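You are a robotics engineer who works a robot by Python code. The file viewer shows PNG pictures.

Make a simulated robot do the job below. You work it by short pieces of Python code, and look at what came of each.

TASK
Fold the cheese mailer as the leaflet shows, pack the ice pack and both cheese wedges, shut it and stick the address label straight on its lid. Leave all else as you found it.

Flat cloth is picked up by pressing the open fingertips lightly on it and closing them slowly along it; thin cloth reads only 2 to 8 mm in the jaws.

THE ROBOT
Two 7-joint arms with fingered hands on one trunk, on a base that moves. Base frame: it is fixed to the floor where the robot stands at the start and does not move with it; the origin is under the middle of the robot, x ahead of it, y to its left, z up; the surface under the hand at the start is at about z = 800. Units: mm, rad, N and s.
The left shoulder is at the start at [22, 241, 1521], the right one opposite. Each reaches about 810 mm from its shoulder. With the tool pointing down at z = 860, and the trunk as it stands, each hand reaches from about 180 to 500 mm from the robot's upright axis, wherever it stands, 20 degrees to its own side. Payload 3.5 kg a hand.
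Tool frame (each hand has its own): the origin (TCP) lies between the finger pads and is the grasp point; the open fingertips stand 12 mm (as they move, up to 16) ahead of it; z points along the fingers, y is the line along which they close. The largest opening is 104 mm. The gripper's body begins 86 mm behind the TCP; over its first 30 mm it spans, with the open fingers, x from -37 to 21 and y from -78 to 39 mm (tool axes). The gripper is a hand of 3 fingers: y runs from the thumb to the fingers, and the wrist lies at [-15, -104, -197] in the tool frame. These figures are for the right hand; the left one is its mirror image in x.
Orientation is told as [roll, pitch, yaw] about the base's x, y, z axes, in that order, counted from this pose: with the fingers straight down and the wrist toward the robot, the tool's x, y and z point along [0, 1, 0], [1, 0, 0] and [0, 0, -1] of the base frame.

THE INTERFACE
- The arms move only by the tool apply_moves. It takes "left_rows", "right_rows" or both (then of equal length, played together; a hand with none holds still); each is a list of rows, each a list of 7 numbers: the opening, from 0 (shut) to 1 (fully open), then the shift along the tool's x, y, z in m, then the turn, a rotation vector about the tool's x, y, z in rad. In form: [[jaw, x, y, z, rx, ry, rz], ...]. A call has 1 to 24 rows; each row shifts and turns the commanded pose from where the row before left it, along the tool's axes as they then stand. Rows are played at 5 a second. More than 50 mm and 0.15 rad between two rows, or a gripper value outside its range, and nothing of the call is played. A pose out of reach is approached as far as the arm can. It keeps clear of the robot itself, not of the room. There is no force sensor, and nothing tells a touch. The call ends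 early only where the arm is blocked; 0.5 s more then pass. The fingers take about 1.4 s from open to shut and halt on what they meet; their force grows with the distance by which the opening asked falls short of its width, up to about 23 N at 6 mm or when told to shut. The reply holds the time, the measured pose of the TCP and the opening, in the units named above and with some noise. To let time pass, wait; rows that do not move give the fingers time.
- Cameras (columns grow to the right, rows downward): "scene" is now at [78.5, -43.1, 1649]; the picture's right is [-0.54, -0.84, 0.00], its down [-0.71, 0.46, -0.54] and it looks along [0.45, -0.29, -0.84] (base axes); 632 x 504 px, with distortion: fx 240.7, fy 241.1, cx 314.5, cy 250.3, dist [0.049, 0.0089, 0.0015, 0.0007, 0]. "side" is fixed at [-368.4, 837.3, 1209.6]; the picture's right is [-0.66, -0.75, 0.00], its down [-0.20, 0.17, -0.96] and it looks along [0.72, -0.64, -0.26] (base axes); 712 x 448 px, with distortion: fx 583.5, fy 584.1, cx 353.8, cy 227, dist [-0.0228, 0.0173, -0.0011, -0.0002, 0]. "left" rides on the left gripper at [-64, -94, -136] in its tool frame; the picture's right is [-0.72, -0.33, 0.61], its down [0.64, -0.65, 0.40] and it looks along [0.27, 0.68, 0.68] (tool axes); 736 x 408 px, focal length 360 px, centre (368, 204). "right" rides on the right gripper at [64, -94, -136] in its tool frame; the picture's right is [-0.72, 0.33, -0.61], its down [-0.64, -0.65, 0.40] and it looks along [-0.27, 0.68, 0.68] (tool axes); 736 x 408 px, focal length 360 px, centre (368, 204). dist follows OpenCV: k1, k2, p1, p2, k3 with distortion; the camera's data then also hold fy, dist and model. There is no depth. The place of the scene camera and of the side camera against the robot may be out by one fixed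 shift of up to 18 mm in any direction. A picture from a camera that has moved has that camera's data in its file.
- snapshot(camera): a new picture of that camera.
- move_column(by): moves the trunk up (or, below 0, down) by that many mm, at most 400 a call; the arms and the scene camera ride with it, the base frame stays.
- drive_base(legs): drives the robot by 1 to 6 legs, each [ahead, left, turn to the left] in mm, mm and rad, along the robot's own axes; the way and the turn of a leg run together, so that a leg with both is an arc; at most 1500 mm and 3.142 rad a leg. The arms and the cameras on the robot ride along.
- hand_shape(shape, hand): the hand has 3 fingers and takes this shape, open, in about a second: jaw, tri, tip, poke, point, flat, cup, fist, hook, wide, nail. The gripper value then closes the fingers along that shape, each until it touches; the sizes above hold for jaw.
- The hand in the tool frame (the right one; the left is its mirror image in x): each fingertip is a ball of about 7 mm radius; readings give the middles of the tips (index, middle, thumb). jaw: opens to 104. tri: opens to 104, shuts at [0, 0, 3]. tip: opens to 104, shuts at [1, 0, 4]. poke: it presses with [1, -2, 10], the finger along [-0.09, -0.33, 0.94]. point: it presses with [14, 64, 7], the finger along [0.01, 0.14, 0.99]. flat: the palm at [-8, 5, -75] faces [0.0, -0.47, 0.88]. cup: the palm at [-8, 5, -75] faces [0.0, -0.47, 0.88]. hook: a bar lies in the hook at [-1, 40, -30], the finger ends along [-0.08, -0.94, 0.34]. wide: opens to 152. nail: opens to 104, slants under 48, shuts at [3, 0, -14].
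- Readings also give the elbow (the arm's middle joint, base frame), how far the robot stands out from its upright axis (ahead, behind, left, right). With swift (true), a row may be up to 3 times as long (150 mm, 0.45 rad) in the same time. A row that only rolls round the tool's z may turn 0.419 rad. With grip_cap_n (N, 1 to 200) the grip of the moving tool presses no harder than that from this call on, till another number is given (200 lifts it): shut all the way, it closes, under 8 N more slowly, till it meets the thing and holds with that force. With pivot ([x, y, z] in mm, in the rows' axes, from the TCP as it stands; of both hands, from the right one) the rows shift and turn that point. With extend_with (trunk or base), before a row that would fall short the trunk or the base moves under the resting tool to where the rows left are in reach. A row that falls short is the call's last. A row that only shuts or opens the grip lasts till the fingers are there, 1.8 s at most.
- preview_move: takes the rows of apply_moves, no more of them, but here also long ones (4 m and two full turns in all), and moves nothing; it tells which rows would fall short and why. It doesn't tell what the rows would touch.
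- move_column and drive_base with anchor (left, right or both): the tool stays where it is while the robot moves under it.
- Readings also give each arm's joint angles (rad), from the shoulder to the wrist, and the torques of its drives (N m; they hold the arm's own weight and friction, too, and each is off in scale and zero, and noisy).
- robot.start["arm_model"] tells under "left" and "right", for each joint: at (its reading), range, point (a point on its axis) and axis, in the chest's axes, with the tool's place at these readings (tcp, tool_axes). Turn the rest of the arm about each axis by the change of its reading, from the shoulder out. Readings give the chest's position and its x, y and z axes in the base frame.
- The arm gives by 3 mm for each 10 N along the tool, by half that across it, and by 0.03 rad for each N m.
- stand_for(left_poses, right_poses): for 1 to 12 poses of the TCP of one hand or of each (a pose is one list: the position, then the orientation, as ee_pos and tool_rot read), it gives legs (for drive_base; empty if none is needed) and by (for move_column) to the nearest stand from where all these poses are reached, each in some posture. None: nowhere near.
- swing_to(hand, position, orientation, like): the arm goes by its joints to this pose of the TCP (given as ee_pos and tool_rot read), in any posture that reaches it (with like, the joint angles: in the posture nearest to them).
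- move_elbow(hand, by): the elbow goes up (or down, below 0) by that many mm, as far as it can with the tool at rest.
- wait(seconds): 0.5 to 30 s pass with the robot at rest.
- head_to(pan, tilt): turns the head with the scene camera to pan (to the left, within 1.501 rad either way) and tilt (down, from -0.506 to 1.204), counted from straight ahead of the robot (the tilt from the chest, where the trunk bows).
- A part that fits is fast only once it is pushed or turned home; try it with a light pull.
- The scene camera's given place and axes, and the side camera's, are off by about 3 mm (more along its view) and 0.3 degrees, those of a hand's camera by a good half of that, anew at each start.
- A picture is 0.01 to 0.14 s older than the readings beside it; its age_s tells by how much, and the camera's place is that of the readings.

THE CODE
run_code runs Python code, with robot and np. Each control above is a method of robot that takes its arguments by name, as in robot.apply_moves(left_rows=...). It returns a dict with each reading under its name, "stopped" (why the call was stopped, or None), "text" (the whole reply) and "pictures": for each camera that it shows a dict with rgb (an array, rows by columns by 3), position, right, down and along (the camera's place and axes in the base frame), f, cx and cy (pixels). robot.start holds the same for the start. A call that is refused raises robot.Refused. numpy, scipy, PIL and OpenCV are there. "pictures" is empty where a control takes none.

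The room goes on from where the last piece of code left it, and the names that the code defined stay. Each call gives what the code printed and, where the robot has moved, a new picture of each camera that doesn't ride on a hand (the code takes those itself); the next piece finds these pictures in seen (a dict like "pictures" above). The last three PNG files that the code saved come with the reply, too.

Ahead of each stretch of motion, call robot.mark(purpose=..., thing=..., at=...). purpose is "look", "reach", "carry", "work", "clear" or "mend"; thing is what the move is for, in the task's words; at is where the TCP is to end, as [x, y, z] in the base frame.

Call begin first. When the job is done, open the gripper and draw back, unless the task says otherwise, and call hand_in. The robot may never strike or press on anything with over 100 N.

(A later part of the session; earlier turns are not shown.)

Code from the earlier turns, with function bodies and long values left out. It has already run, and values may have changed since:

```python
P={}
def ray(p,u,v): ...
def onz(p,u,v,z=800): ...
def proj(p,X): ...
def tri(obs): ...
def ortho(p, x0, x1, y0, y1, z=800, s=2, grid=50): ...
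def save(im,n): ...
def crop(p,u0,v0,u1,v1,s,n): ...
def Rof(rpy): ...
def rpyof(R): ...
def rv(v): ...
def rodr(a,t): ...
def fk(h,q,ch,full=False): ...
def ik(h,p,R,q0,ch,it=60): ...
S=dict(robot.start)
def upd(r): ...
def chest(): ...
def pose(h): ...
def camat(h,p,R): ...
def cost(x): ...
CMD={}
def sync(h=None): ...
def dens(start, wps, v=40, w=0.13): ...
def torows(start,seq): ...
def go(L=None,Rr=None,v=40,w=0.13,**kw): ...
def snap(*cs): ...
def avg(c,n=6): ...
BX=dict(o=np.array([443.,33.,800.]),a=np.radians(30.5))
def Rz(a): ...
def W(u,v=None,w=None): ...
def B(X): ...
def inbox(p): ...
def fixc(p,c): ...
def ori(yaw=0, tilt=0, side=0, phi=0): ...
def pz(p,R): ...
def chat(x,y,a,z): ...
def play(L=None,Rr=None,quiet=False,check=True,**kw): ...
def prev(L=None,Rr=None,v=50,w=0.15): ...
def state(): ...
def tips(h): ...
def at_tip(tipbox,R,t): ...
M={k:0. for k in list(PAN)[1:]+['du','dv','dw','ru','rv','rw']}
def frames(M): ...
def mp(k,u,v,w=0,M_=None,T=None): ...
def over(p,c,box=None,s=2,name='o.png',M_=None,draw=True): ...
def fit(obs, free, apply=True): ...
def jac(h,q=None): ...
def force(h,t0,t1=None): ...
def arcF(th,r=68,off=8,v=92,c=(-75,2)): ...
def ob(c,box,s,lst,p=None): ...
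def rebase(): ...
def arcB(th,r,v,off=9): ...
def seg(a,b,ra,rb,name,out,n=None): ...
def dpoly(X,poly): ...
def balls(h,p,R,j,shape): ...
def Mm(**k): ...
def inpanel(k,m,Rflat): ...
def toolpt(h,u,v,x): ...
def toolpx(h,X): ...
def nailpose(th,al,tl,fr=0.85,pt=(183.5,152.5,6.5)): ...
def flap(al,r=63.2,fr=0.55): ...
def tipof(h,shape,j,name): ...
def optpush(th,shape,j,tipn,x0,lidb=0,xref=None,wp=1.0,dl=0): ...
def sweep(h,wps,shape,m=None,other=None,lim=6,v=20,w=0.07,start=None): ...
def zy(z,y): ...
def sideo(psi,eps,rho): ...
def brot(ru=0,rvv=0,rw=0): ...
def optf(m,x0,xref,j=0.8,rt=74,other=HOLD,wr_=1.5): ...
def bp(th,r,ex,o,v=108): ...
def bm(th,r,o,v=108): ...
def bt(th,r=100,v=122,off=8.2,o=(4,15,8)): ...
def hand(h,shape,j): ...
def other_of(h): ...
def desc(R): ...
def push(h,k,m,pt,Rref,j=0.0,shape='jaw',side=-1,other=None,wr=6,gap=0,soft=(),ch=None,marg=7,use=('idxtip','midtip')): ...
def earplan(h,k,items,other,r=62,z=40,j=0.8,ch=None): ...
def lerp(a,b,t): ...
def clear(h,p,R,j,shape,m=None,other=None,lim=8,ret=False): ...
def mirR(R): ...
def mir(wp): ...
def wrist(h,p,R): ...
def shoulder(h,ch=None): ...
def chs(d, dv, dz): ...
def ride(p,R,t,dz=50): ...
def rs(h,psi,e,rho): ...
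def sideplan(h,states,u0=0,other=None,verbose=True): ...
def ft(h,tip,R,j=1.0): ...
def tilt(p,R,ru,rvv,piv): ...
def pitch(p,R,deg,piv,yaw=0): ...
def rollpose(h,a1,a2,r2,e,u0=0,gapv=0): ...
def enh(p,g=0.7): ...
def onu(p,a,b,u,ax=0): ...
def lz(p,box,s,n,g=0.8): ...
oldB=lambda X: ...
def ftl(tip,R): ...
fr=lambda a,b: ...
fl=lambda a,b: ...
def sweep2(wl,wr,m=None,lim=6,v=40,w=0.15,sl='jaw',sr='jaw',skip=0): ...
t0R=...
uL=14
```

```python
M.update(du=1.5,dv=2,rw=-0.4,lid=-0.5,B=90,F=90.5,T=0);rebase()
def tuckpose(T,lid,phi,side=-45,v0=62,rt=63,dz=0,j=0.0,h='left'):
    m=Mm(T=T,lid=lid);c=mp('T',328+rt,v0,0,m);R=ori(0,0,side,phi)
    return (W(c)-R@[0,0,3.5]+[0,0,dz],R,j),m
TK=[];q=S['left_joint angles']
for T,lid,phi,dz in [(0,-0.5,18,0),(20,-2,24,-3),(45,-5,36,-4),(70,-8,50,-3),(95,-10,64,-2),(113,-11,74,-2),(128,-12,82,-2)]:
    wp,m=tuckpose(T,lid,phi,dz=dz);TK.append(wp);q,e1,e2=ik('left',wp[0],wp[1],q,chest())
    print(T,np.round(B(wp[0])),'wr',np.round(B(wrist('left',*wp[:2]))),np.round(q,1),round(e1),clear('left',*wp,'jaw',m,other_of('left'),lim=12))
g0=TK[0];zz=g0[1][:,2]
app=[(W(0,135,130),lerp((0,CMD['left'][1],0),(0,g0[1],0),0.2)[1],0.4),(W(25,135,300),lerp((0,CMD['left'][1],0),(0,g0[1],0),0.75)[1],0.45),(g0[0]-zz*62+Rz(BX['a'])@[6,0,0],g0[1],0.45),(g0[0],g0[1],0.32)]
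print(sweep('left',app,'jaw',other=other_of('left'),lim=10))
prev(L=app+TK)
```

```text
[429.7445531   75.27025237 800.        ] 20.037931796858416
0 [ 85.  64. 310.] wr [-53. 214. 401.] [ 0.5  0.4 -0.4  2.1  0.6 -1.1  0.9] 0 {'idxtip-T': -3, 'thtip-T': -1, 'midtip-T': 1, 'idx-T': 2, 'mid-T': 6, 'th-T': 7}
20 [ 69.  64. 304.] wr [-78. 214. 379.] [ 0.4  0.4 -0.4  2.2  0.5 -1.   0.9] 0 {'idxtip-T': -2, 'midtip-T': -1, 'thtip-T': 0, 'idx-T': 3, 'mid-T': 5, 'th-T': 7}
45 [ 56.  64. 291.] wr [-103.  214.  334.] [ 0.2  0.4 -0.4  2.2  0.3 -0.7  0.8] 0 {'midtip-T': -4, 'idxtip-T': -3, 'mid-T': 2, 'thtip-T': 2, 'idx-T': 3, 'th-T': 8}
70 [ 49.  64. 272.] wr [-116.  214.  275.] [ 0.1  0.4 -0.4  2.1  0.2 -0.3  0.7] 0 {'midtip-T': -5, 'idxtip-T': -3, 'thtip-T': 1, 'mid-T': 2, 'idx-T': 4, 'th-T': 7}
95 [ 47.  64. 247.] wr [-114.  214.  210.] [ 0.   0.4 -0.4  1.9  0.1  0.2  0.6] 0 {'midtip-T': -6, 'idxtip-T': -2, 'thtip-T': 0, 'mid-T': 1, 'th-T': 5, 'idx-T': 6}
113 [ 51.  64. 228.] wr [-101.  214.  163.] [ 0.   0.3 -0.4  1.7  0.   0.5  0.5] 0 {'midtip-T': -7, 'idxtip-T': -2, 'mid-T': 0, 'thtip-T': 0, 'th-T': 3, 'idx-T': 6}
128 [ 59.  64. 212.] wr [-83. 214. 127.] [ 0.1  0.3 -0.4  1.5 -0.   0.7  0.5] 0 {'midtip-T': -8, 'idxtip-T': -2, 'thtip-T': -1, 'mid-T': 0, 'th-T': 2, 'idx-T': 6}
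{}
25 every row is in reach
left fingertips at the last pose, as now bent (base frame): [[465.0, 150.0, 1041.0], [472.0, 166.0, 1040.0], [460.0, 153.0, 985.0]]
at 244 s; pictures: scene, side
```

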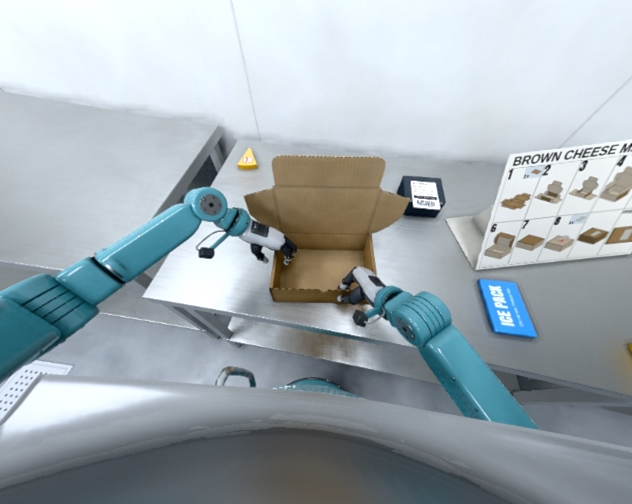

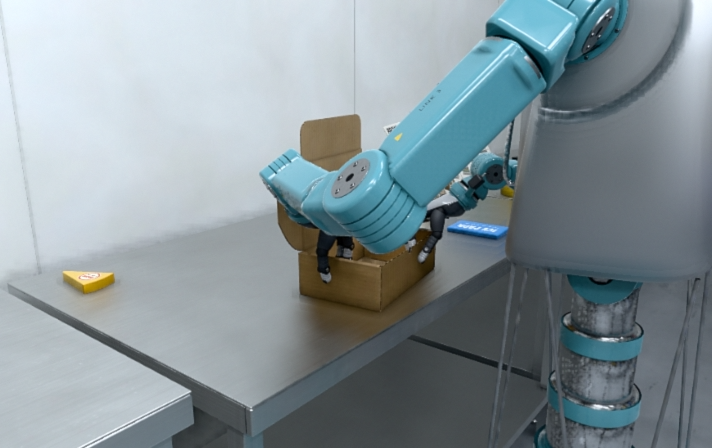

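```python
TK=[];q=S['left_joint angles']
for T,lid,phi,dz in [(0,-0.5,6,0),(20,-2,20,-3),(45,-8,34,-4),(70,-15,48,-3),(95,-21,64,-2),(113,-24,76,-2),(127,-25,87,-2)]:
    wp,m=tuckpose(T,lid,phi,dz=dz,v0=66,rt=62);TK.append(wp);q,e1,e2=ik('left',wp[0],wp[1],q,chest())
    print(T,np.round(B(wp[0])),'wr',np.round(B(wrist('left',*wp[:2]))),np.round(q,1),round(e1),clear('left',*wp,'jaw',m,other_of('left'),lim=3))
g0=TK[0];zz=g0[1][:,2]
app=[(W(0,135,130),lerp((0,CMD['left'][1],0),(0,g0[1],0),0.2)[1],0.4),(W(20,138,305),lerp((0,CMD['left'][1],0),(0,g0[1],0),0.75)[1],0.45),(g0[0]-zz*62+Rz(BX['a'])@[0,0,0],g0[1],0.45),(g0[0]+Rz(BX['a'])@[1.5,0,-2],g0[1],0.3)]
sw=sweep('left',app,'jaw',other=other_of('left'),lim=8);print(sw)
if not sw:
    robot.mark(purpose='reach',thing='cheese mailer: tuck flap',at=[float(x) for x in g0[0]])
    ok=go(L=app,w=0.15,v=45);print(tips('left'))
    for c in ['left','side']: avg(c,2)
    over(enh(P['left']),'left',None,1.5,'c.png');over(P['side'],'side',(220,40,450,320),3.5,'b.png')
```

```text
0 [ 86.  68. 309.] wr [-31. 218. 427.] [ 0.6  0.5 -0.4  2.1  0.7 -1.2  1.1] 0 {'idxtip-T': -2, 'thtip-T': -1, 'midtip-T': 0}
20 [ 70.  68. 303.] wr [-72. 218. 389.] [ 0.4  0.5 -0.4  2.2  0.5 -1.   1. ] 0 {'idxtip-T': -2, 'midtip-T': -2, 'thtip-T': 0}
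45 [ 68.  68. 291.] wr [-90. 218. 340.] [ 0.3  0.5 -0.4  2.2  0.3 -0.7  0.9] 0 {'midtip-T': -4, 'idxtip-T': -3, 'thtip-T': 1, 'mid-T': 3}
70 [ 74.  68. 274.] wr [-92. 218. 282.] [ 0.2  0.5 -0.4  2.1  0.1 -0.3  0.8] 0 {'midtip-T': -4, 'idxtip-T': -3, 'thtip-T': 1, 'mid-T': 2}
95 [ 81.  68. 250.] wr [-80. 218. 213.] [ 0.1  0.4 -0.4  1.9 -0.   0.2  0.7] 0 {'midtip-T': -4, 'idxtip-T': -2, 'thtip-T': 1, 'mid-T': 3}
113 [ 86.  68. 231.] wr [-64. 218. 161.] [ 0.1  0.3 -0.4  1.6 -0.1  0.5  0.6] 0 {'midtip-T': -5, 'idxtip-T': -2, 'thtip-T': 1, 'mid-T': 2}
127 [ 90.  68. 215.] wr [-44. 218. 118.] [ 0.2  0.2 -0.4  1.4 -0.1  0.9  0.5] 0 {'midtip-T': -5, 'idxtip-T': -2, 'thtip-T': 1, 'mid-T': 2}
{}
left box [ 85.7  67.5 309.7] gap 30.0 err [-1.6 -1.   2.2] [ 0.001  0.002 -0.002] q [0.672, 0.565, -0.501, 2.077, 0.728, -1.168, 1.15]
right box [-83.6 -45.4  51.2] gap 0.0 err [3.1 2.2 8.7] [ 0.013 -0.011  0.001] q [-0.038, 0.332, -0.572, 2.051, 0.202, -0.962, 0.742]
[[103.45595652  62.12732034 313.45269789]
 [108.96424559  72.81163102 302.16357672]
 [ 72.53173342  66.14332214 308.27059839]]
at 247 s; pictures: scene, side, c.png, b.png
```

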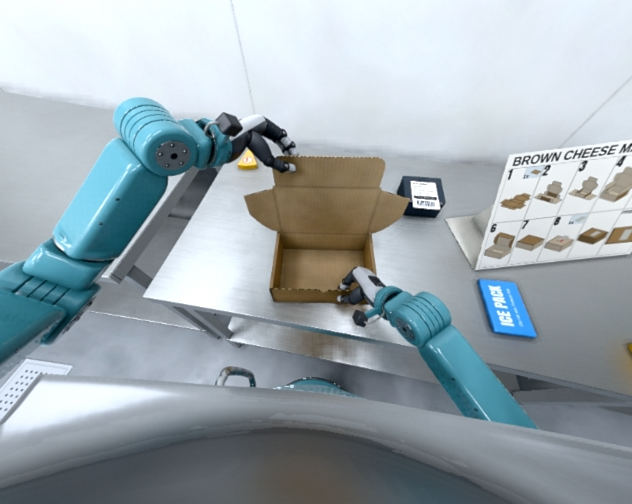

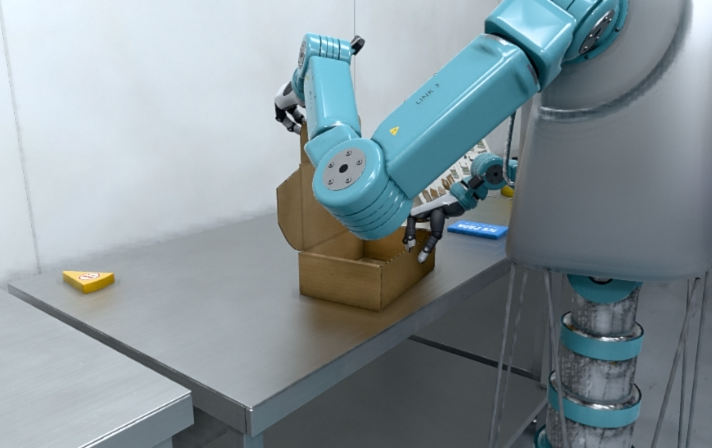

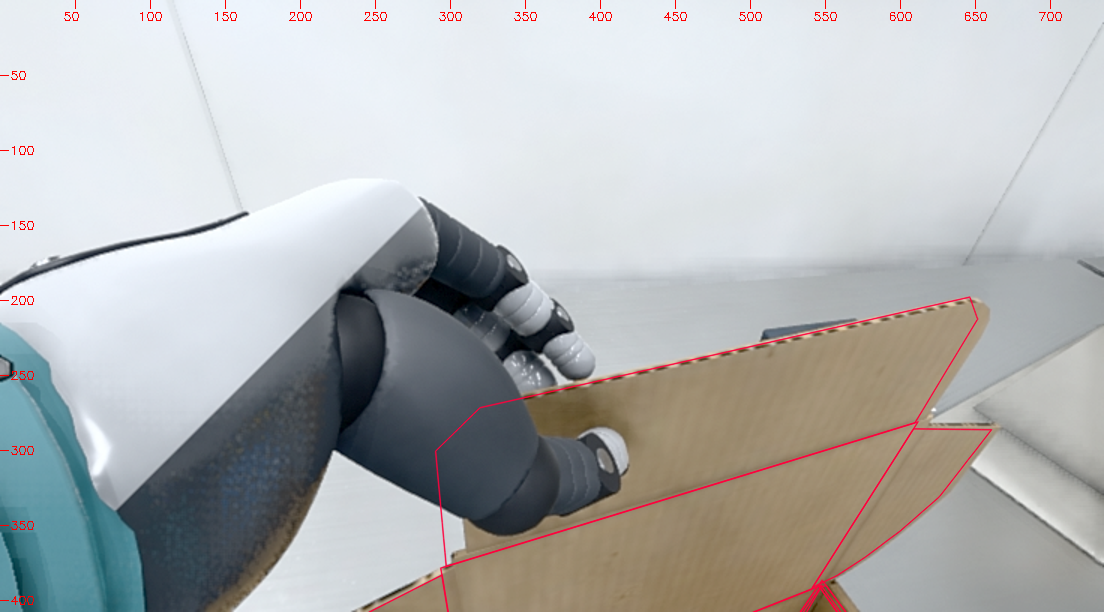

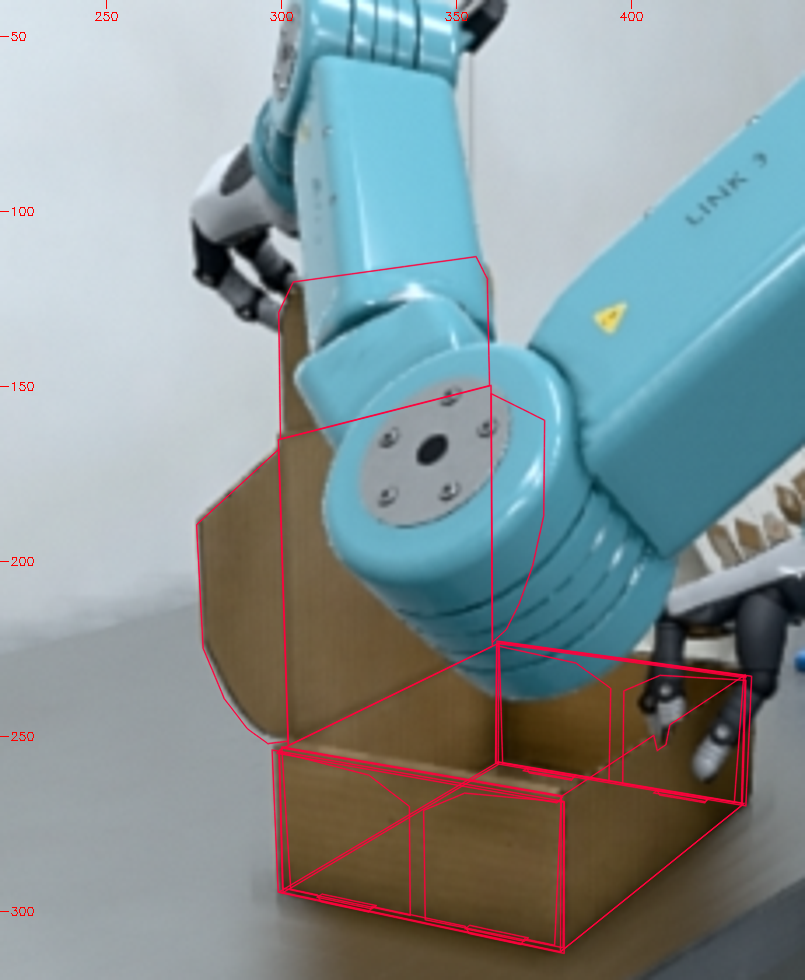

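```python
ok=go(L=[(CMD['left'][0]-[0,0,1.5],None,0.2,1),(None,None,0.0)],quiet=True);print(S['left_finger_gap'],tips('left'))
t0T=list(S['left_joint torques'])
robot.mark(purpose='work',thing='cheese mailer: fold the tuck flap in',at=[float(x) for x in TK[-1][0]])
ok=go(L=TK[1:]+[(None,None,0.0,5)],w=0.13,quiet=True);print(tips('left'),force('left',t0T),np.round((pose('left')[0]-CMD['left'][0]),1))
snap('left','right');mH=Mm(T=127,lid=-25);over(enh(P['left']),'left',None,1.5,'a.png',M_=mH)
wp,m=tuckpose(90,-16,62,dz=0,v0=66,rt=62)
ok=go(L=[TK[-2],wp]);print(tips('left'),force('left',t0T))
for c in ['left','scene','side']: avg(c,2)
over(enh(P['left']),'left',None,1.5,'c.png',M_=m);over(P['side'],'side',(220,100,450,320),3.5,'b.png',M_=m)
```

```text
0.0 [[ 89.01972679  60.02174922 309.48185413]
 [ 90.13956917  72.69570714 298.59853001]
 [ 77.98785447  66.44663723 305.28321065]]
[[ 85.14807175  62.14113086 224.7365165 ]
 [ 95.94524515  72.22879503 230.30249155]
 [ 88.59823286  67.72732635 213.97404428]] (array([10.3,  3. , 10.7]), array([-1.05, -0.11, -0.12,  1.81,  1.48, -2.59, -0.1 ])) [-2.8  0.6  7.2]
left box [ 64.8  68.5 258.6] gap 0.0 err [-2.4 -0.   1.7] [-0.    -0.005 -0.001] q [0.07, 0.403, -0.396, 1.948, -0.079, 0.089, 0.813]
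right box [-83.7 -45.4  51.1] gap 0.0 err [3.  2.2 8.6] [ 0.013 -0.011  0.001] q [-0.038, 0.332, -0.572, 2.051, 0.202, -0.96, 0.742]
[[ 66.63392349  63.01749827 261.27995676]
 [ 75.88227628  71.98404022 258.32545235]
 [ 61.61769365  65.61443733 250.35551876]] (array([18.7, -5.4,  5. ]), array([-0.86, -1.37,  0.71,  0.76,  0.47, -1.62, -0.08]))
at 254 s; pictures: scene, side, a.png, c.png, b.png
```

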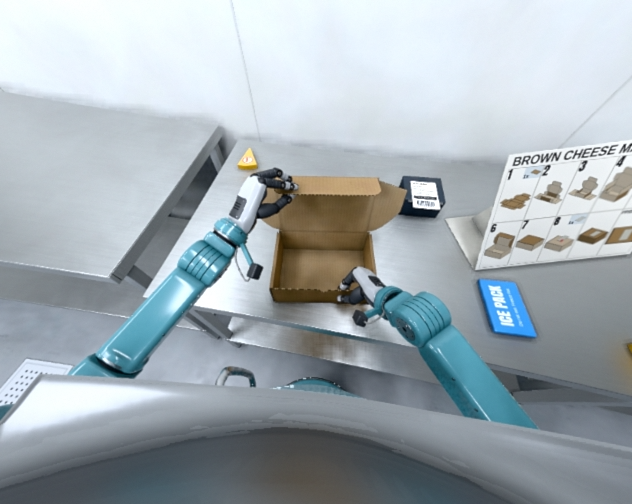

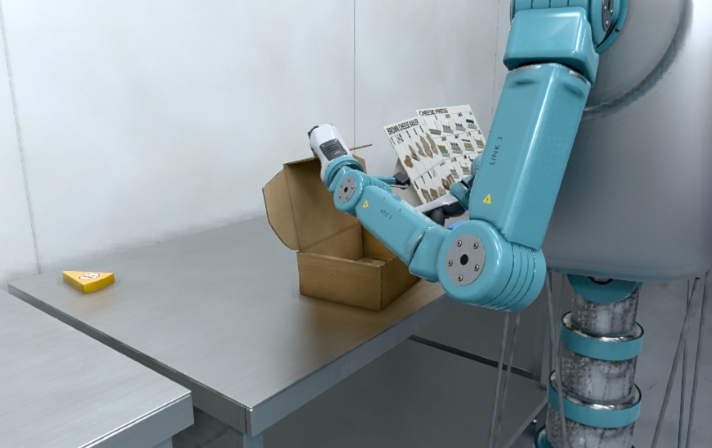

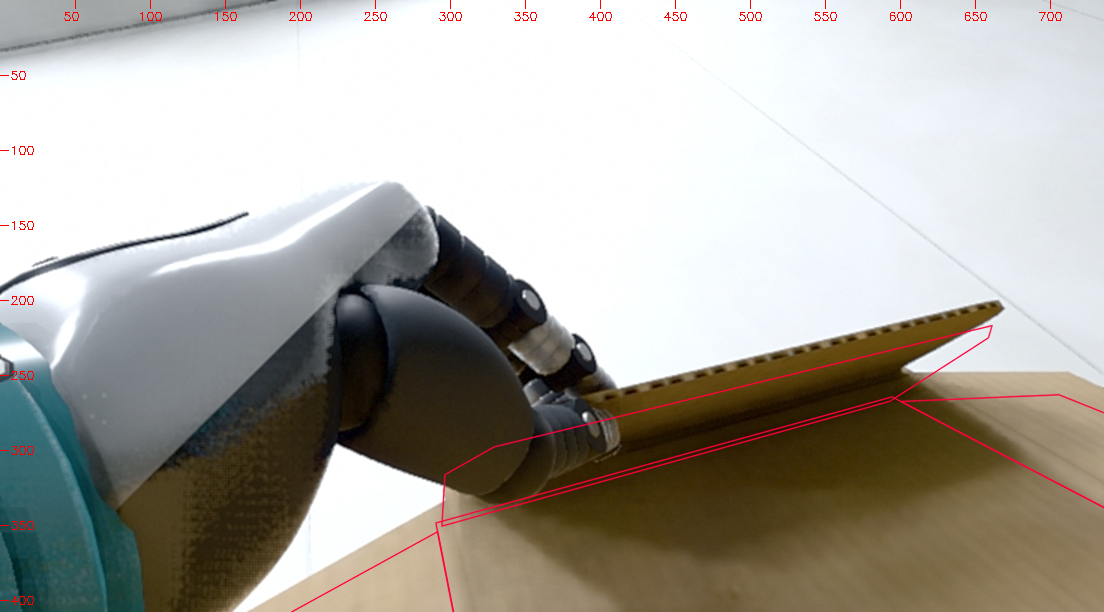

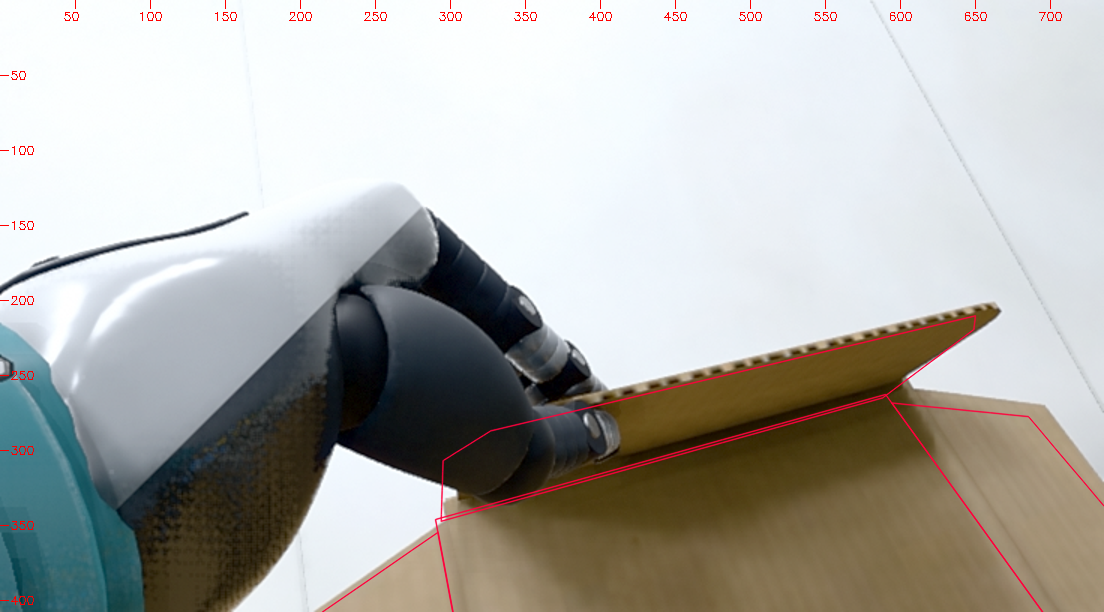

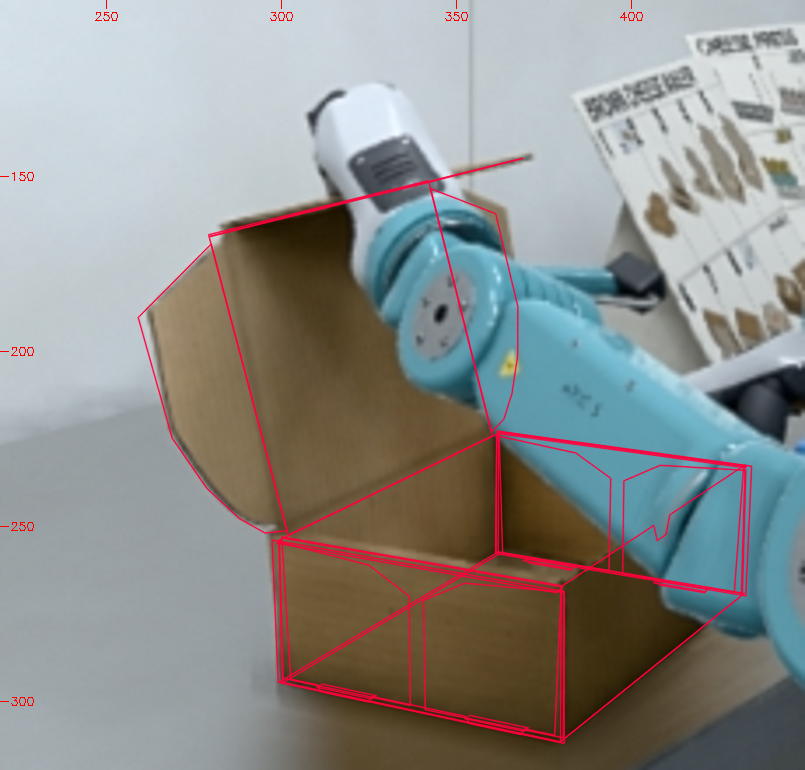

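```python
p,R,_=CMD['left']
RD=rs('left',-10,28,-90)
wl=[(p,R,0.4,2),(p-R[:,2]*55+[0,0,3],R,0.45),(W(45,215,215),lerp((0,R,0),(0,RD,0),0.7)[1],0.2)]
robot.mark(purpose='clear',thing='cheese mailer: tuck flap',at=[float(x) for x in wl[-1][0]])
ok=go(L=wl,w=0.15)
for c in ['left','scene','side','right']: avg(c,3)
m=Mm(T=84,lid=-12)
over(enh(P['left']),'left',None,1.5,'c.png',M_=m);over(P['side'],'side',(220,100,450,320),3.5,'b.png',M_=m);over(P['scene'],'scene',(230,140,420,320),5,'a.png',M_=m)
```

```text
left box [ 43.9 215.2 217.5] gap 25.9 err [-1.1  0.2  2.5] [ 0.001 -0.002 -0.002] q [0.3, 0.923, -0.546, 1.445, -0.14, 0.998, 1.15]
right box [-83.6 -45.3  50.9] gap 0.0 err [3.1 2.3 8.4] [ 0.013 -0.011  0.001] q [-0.038, 0.332, -0.572, 2.051, 0.202, -0.96, 0.742]
at 258 s; pictures: scene, side, c.png, b.png, a.png
```

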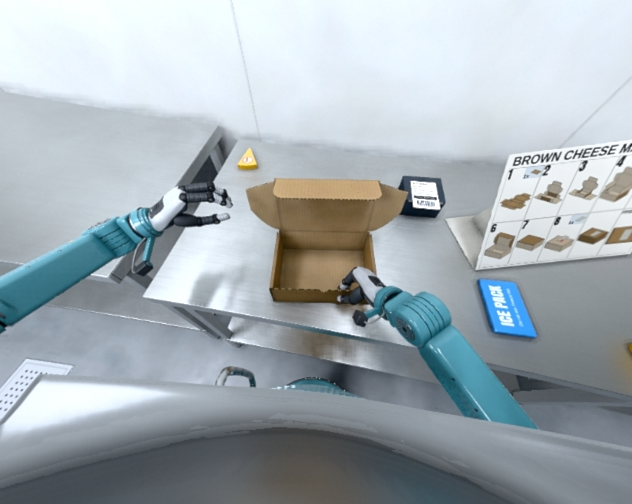

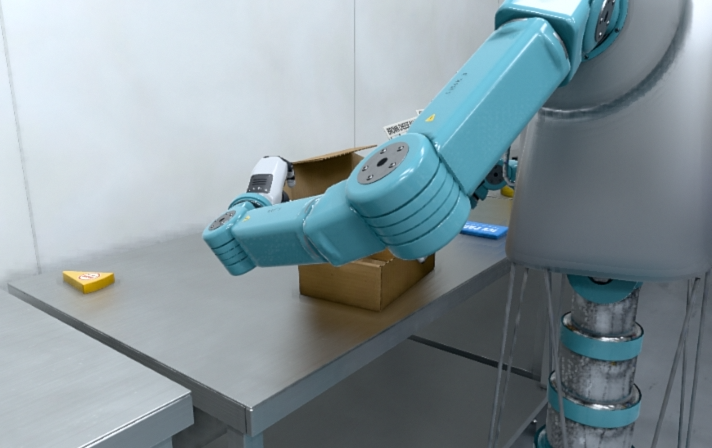

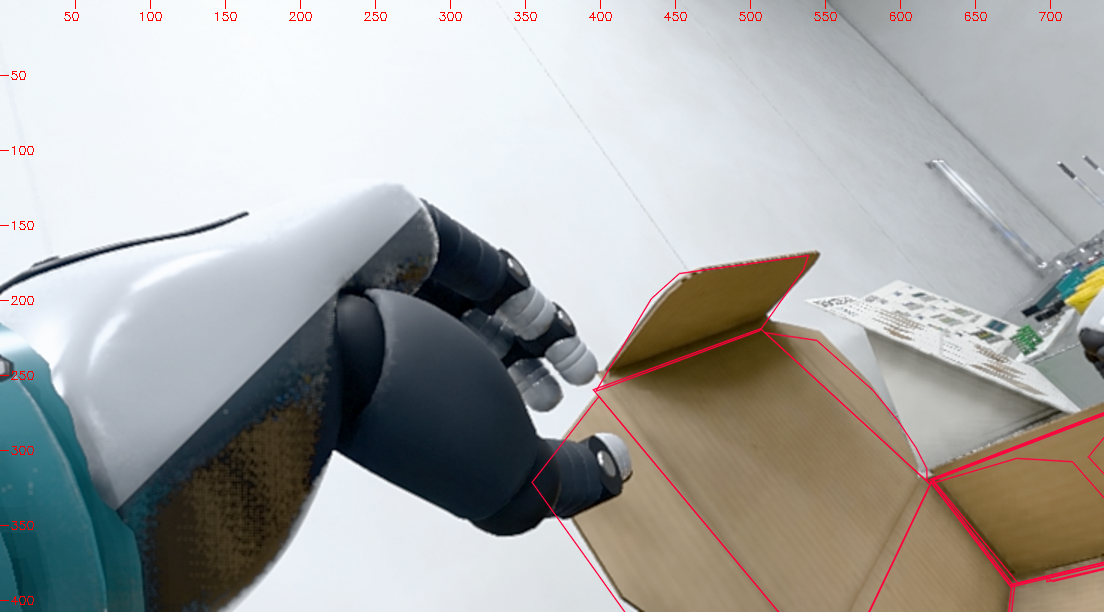

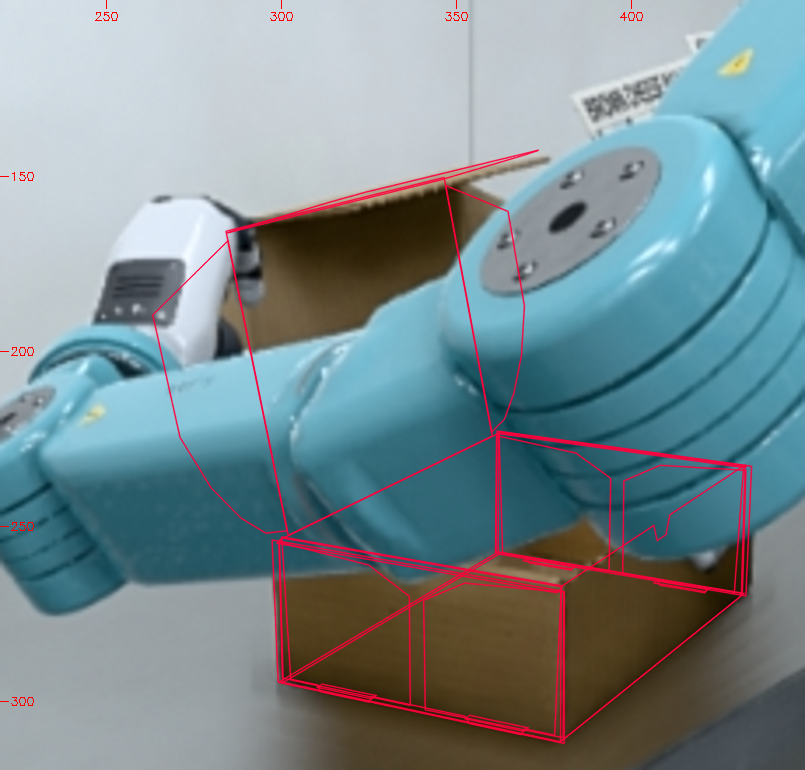

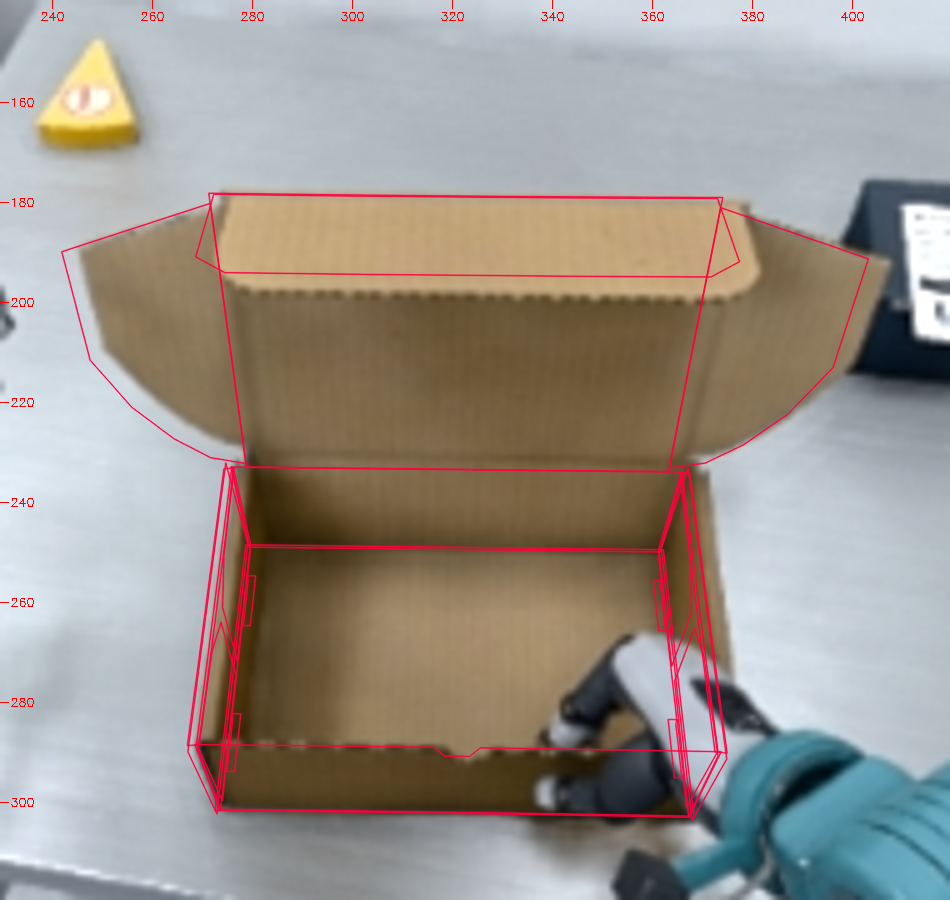

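```python
crop(enh(P['left']),360,150,736,408,3,'a.png');crop(enh(P['right']),0,0,736,408,1.6,'b.png')
```

```text
at 258 s; pictures: a.png, b.png
```

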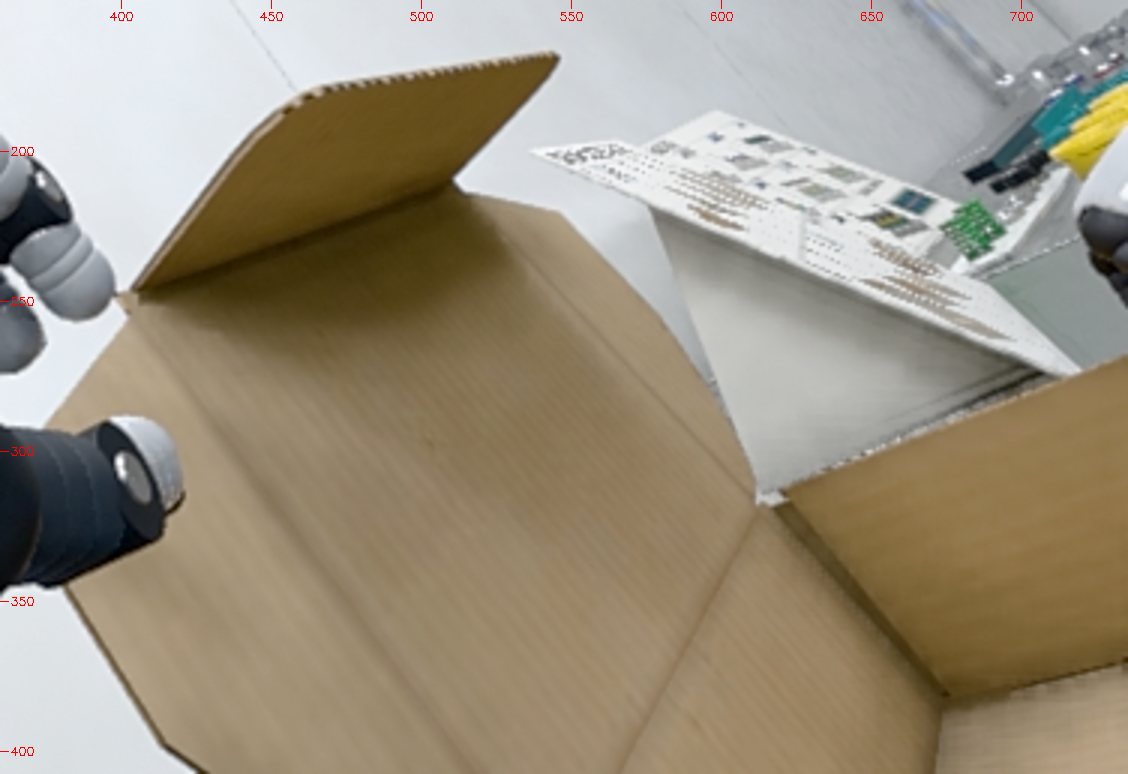

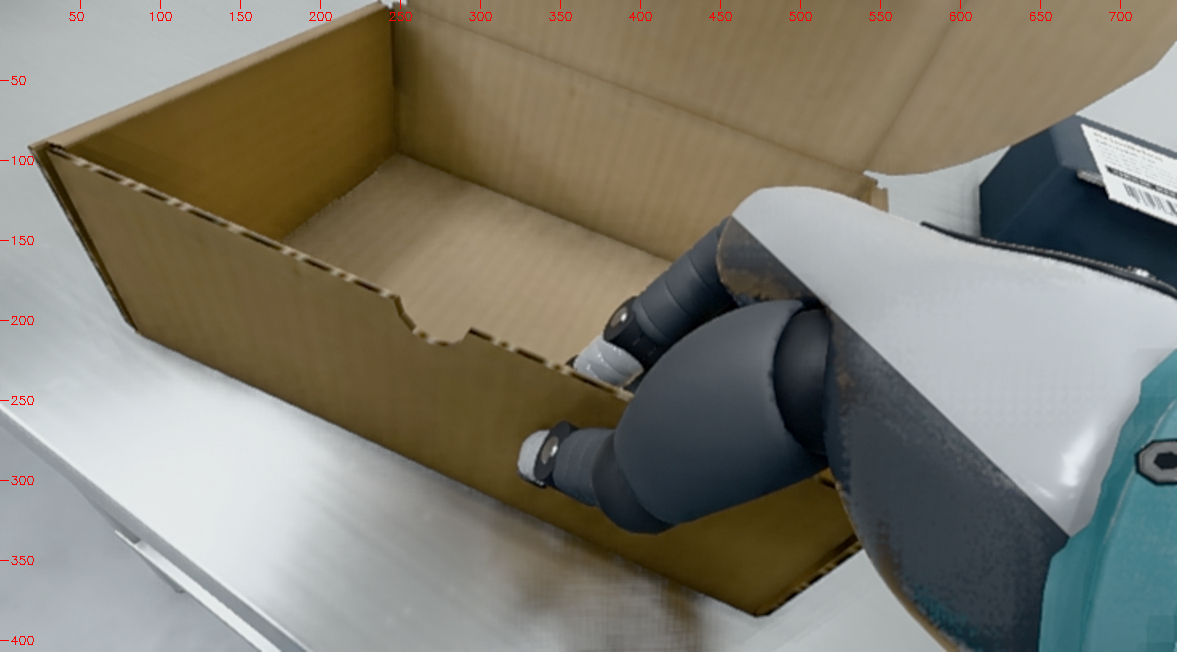

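```python
M.update(T=84,lid=-10)
obs=ob('left',(360,150),3,[('T',328,114,135,290),('T',328,-114,455,178),('lid',164.5,-116,757,502),('base',83,-119.5,944,696),('DL',235,188,165,747),('DR',297,-189,561,212),('T',402,-108,558,55)])
obs+=ob('right',(0,0),1.6,[('base',83,119.5,399,154),('lid',164.5,-116,866,174),('base',-85.5,-127.5,764,616),('L',-85.5,207.5,30,148),('base',-85,125,138,334)])
obs+=ob('side',(220,100),3.5,[('T',404,-104,550,160)])
fit(obs,['du','dv','dw','rw','B','lid','T']);print(M['dw']);M['dw']=0;rebase()
def flapplan(h,items,hh=64,r=53):
    k='DL' if h=='left' else 'DR';sv=1 if h=='left' else -1;out=[];q=S[h+'_joint angles']
    for a,ref in items:
        m=Mm(**{k:a});p,R,c=push(h,k,m,(164.5+hh,sv*(116+r)),rs(h,*ref),0.0,other=other_of(h),wr=8,use=('idxtip','midtip','thtip'))
        q,e1,e2=ik(h,p,R,q,chest());print(a,np.round(B(p)),round(c,1),desc(R),np.round(q,1),round(e1),int(np.linalg.norm(wrist(h,p,R)-shoulder(h))),clear(h,p,R,0,'jaw',m,other_of(h),lim=6));out.append((p,R,0.0))
    return out
FI=[(-10,(8,25,-80)),(15,(6,24,-80)),(40,(2,22,-82)),(65,(-4,20,-84)),(90,(-10,18,-86)),(108,(-15,17,-86)),(123,(-20,16,-86))]
DLp=flapplan('left',FI)
```

```text
{'du': -1.7, 'dv': -1.6, 'dw': 3.8, 'rw': -0.2, 'B': 84.8, 'lid': -1.0, 'T': 85.5} [[-2.8, 1.1], [-0.9, 2.0], [1.0, 3.6], [-0.1, 5.4], [1.7, 1.2], [0.1, -0.7], [5.3, -1.0], [0.7, -2.1], [-0.2, -3.2], [4.2, 1.0], [-0.9, -2.5], [1.1, 0.3], [3.2, -1.1]]
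3.804811630523526
[428.6797434  73.1772424 800.       ] 19.842051624665363
-10 [119. 169. 144.] 21.1 ('z', array([-0.03, -0.7 , -0.71]), 'y', array([ 0.41, -0.66,  0.63])) [ 0.9  0.7 -1.   0.9 -0.5  1.1  1.6] 0 550 {'th-DL': -4, 'thtip-DL': 0, 'idx-DL': 0, 'idxtip-DL': 1}
15 [ 96. 174. 146.] 8.7 ('z', array([ 0.17, -0.74, -0.66]), 'y', array([ 0.43, -0.55,  0.72])) [ 0.6  0.8 -0.9  1.2 -0.4  0.8  1.4] 0 506 {'idxtip-DL': 0, 'idx-DL': 0, 'th-DL': 2, 'thtip-DL': 3}
40 [ 73. 170. 148.] 8.3 ('z', array([ 0.23, -0.73, -0.64]), 'y', array([ 0.39, -0.53,  0.75])) [ 0.5  0.9 -0.8  1.4 -0.4  0.7  1.3] 0 482 {'idxtip-DL': 0, 'idx-DL': 1}
65 [ 54. 155. 150.] 6.8 ('z', array([ 0.27, -0.75, -0.61]), 'y', array([ 0.38, -0.49,  0.78])) [ 0.4  0.8 -0.7  1.5 -0.3  0.7  1.2] 0 463 {'idxtip-DL': 0, 'idx-DL': 2}
90 [ 42. 133. 151.] 5.0 ('z', array([ 0.32, -0.77, -0.56]), 'y', array([ 0.35, -0.45,  0.82])) [ 0.3  0.8 -0.7  1.6 -0.3  0.6  1.1] 0 453 {'idxtip-DL': 0, 'idx-DL': 2}
108 [ 41. 113. 150.] 3.3 ('z', array([ 0.36, -0.78, -0.51]), 'y', array([ 0.33, -0.4 ,  0.85])) [ 0.3  0.7 -0.6  1.5 -0.3  0.6  1.1] 0 455 {'idxtip-DL': 0, 'midtip-DL': 3, 'idx-DL': 3, 'mid-DL': 6}
123 [ 45.  99. 150.] 2.1 ('z', array([ 0.41, -0.79, -0.46]), 'y', array([ 0.32, -0.35,  0.88])) [ 0.2  0.6 -0.6  1.5 -0.3  0.6  1. ] 0 460 {'midtip-DL': 0, 'idxtip-DL': 1, 'mid-DL': 3, 'idx-DL': 4}
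at 258 s; pictures: none, as the robot has not moved
```

```python
M.update(B=86,lid=-3.5)
def fixedpush(h,k,m,pt,R,j=0.0,side=-1,use=('idxtip','midtip','thtip')):
    Rk,tk=frames(m)[k];nm,Xh,rh=hand(h,'jaw',j);Xh=Xh.copy()
    if j==0:
        sg=1 if h=='right' else -1
        Xh[nm=='idxtip']=[6*sg,4,4];Xh[nm=='midtip']=[-11*sg,3,4];Xh[nm=='thtip']=[0,-2,2.5]
    it=np.isin(nm,use);p=W(Rk@[pt[0],pt[1],0]+tk)-R@Xh[it].mean(0);z=((B(p+Xh[it]@R.T)-tk)@Rk)[:,2]*side
    return p+Rz(BX['a'])@Rk[:,2]*side*(8-z.min())
def flapplan(h,items,hh=64,r=53):
    k='DL' if h=='left' else 'DR';sv=1 if h=='left' else -1;out=[];q=S[h+'_joint angles']
    for a,ref in items:
        m=Mm(**{k:a});R=rs(h,*ref);p=fixedpush(h,k,m,(164.5+hh,sv*(116+r)),R)
        q,e1,e2=ik(h,p,R,q,chest());print(a,np.round(B(p)),np.round(q,1),round(e1),int(np.linalg.norm(wrist(h,p,R)-shoulder(h))),clear(h,p,R,0,'jaw',m,other_of(h),lim=6));out.append((p,R,0.0))
    return out
FI=[(-9,(8,35,-88)),(15,(2,32,-88)),(40,(-4,28,-88)),(65,(-10,25,-88)),(90,(-16,22,-88)),(108,(-20,20,-88)),(124,(-24,18,-88))]
DLp=flapplan('left',FI)
app=[(DLp[0][0]+Rz(BX['a'])@[-25,55,25],DLp[0][1],0.0),(DLp[0][0]+Rz(BX['a'])@[3,42,8],DLp[0][1],0.0),DLp[0]]
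print(sweep('left',app,'jaw',lim=6));prev(L=app+DLp[1:])
```

```text
-9 [120. 170. 142.] [ 0.9  0.4 -0.5  0.6 -0.9  1.6  1.3] 25 628 {'idx-DL': -8, 'idxtip-DL': 0}
15 [ 98. 175. 145.] [ 0.9  0.4 -0.5  0.3 -0.9  1.7  1.1] 7 597 {'idx-DL': -2, 'idxtip-DL': -1}
40 [ 74. 170. 148.] [ 0.7  0.4 -0.4  0.7 -0.8  1.6  1.2] 0 566 {'idxtip-DL': -1, 'idx-DL': 0}
65 [ 54. 154. 150.] [ 0.4  0.5 -0.3  1.  -0.7  1.4  1.3] 0 535 {'idxtip-DL': -1, 'idx-DL': 2}
90 [ 43. 131. 151.] [ 0.3  0.4 -0.3  1.2 -0.7  1.2  1.2] 0 511 {'idxtip-DL': -1, 'idx-DL': 3, 'midtip-DL': 4}
108 [ 42. 112. 151.] [ 0.2  0.4 -0.2  1.3 -0.7  1.1  1.2] 0 503 {'midtip-DL': 0, 'idxtip-DL': 0, 'idx-DL': 4, 'mid-DL': 5, 'thtip-DL': 5}
124 [ 46.  98. 151.] [ 0.2  0.3 -0.2  1.3 -0.7  1.1  1.1] 0 499 {'midtip-DL': 0, 'idxtip-DL': 2, 'mid-DL': 4, 'thtip-DL': 6}
{'idx-DL': (3, 12)}
12 left hand would fall short: row 4, 5 (row 4: the arm is stretched; short by 13.0 mm and 0.105 rad; another posture of the arm reaches the last pose; with extend_with the robot looks for a place from which the rows are in reach)
left fingertips at the last pose, as now bent (base frame): [[438.0, 171.0, 967.0], [450.0, 183.0, 968.0], [433.0, 182.0, 937.0]]
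at 258 s; pictures: scene, side
```

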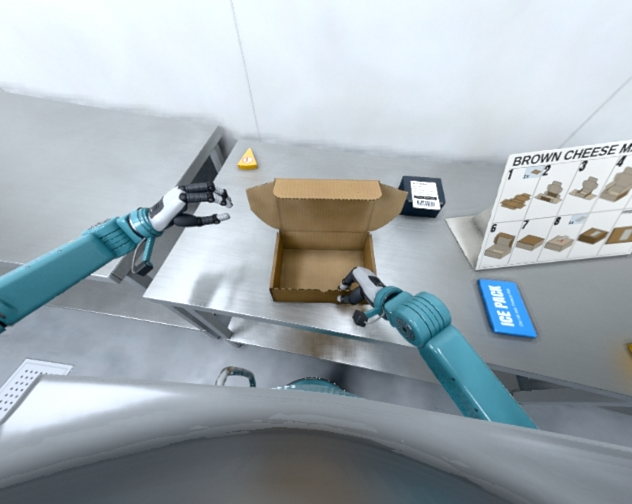

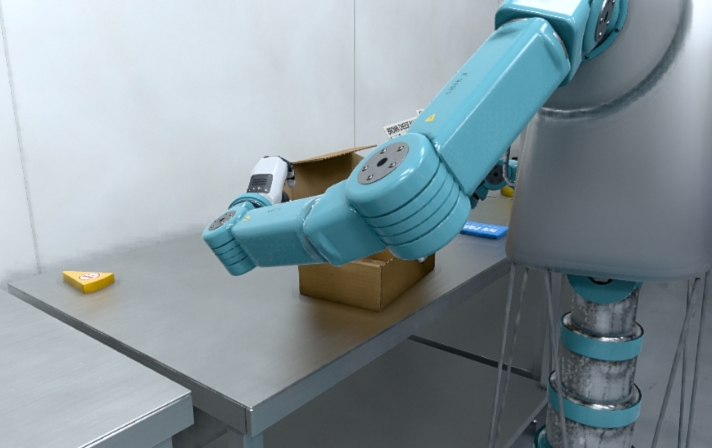

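```python
def flapplan(h,items,hh=66,r=53,j=0.6):
    k='DL' if h=='left' else 'DR';sv=1 if h=='left' else -1;out=[];q=S[h+'_joint angles']
    for a,ref in items:
        m=Mm(**{k:a});R=rs(h,*ref);p=fixedpush(h,k,m,(164.5+hh,sv*(116+r)),R,j,use=('idxtip','midtip'))
        q,e1,e2=ik(h,p,R,q,chest());print(a,np.round(B(p)),np.round(q,1),round(e1),int(np.linalg.norm(wrist(h,p,R)-shoulder(h))),clear(h,p,R,j,'jaw',m,other_of(h),lim=6));out.append((p,R,j))
    return out
FI=[(-10,(-4,22,-12)),(15,(-6,20,-10)),(40,(-9,18,-8)),(65,(-12,16,-6)),(90,(-16,14,-4)),(108,(-20,12,-2)),(124,(-24,10,0))]
DLp=flapplan('left',FI)
app=[(DLp[0][0]+Rz(BX['a'])@[-3,42,16],DLp[0][1],0.6),DLp[0]]
print(sweep('left',app,'jaw',lim=6));prev(L=app+DLp[1:])
```

```text
-10 [ 79. 169. 140.] [ 0.5  0.9 -1.   1.5  0.1  0.3  2. ] 0 460 {'idxtip-DL': 0, 'idx-DL': 1, 'midtip-DL': 4, 'mid-DL': 5}
15 [ 57. 171. 144.] [ 0.3  1.  -0.8  1.6  0.1  0.3  1.9] 0 438 {'idxtip-DL': 0, 'idx-DL': 5, 'midtip-DL': 6}
40 [ 34. 162. 148.] [ 0.2  0.9 -0.7  1.8  0.2  0.2  1.9] 0 412 {'idxtip-DL': 0}
65 [ 17. 144. 152.] [ 0.   0.8 -0.5  1.9  0.2  0.1  1.8] 0 390 {'idxtip-DL': 0, 'midtip-DL': 6}
90 [  8. 119. 154.] [-0.1  0.7 -0.4  1.9  0.1 -0.1  1.7] 0 374 {'idxtip-DL': 0, 'midtip-DL': 4}
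108 [  8.  98. 156.] [-0.1  0.5 -0.4  2.   0.1 -0.1  1.7] 0 369 {'idxtip-DL': 0, 'midtip-DL': 3}
124 [ 14.  81. 156.] [-0.2  0.3 -0.4  2.   0.  -0.2  1.7] 0 371 {'idxtip-DL': 0, 'midtip-DL': 2}
{'idxtip-DL': (5, 17)}
15 every row is in reach
left fingertips at the last pose, as now bent (base frame): [[426.0, 162.0, 963.0], [425.0, 165.0, 947.0], [401.0, 141.0, 959.0]]
at 258 s; pictures: scene, side
```

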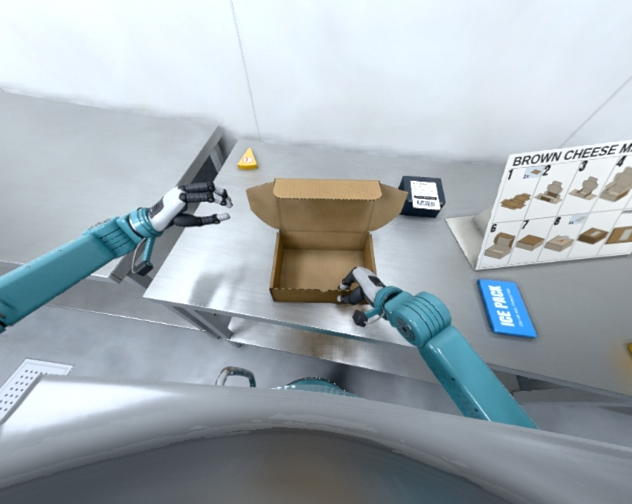

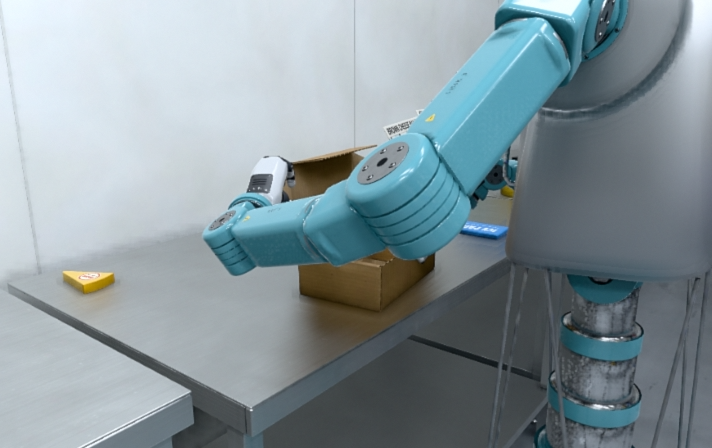

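```python
d0=(DLp[0][0]+Rz(BX['a'])@[4,0,0],DLp[0][1],0.6)
app=[(d0[0]+Rz(BX['a'])@[-3,42,16],d0[1],0.6),d0]
robot.mark(purpose='reach',thing='cheese mailer: left dust flap',at=[float(x) for x in d0[0]])
ok=go(L=app,w=0.15,quiet=True)
robot.mark(purpose='work',thing='cheese mailer: fold the left dust flap in',at=[float(x) for x in DLp[-1][0]])
ok=ok and go(L=[x+(2,) for x in DLp[1:5]]);print(tips('left'))
for c in ['left','scene','right']: avg(c,2)
m=Mm(DL=90)
over(enh(P['left']),'left',None,1.5,'c.png',M_=m);over(enh(P['right']),'right',None,1.5,'b.png',M_=m);over(P['scene'],'scene',(230,140,420,320),5,'a.png',M_=m)
```

```text
left box [  7.5 124.6 157.5] gap 63.0 err [-0.3  5.7  3.2] [ 0.003 -0.002  0.008] q [-0.117, 0.668, -0.428, 1.962, 0.122, -0.058, 1.744]
right box [-82.2 -45.9  50. ] gap 0.0 err [2.6 0.4 7.5] [ 0.009 -0.011  0.   ] q [-0.04, 0.333, -0.572, 2.053, 0.204, -0.963, 0.742]
[[ 45.73081508 130.90441187 164.88404932]
 [ 46.98825699 134.38815226 148.84527154]
 [-29.45249169 110.64904614 154.5326947 ]]
at 263 s; pictures: scene, side, c.png, b.png, a.png
```

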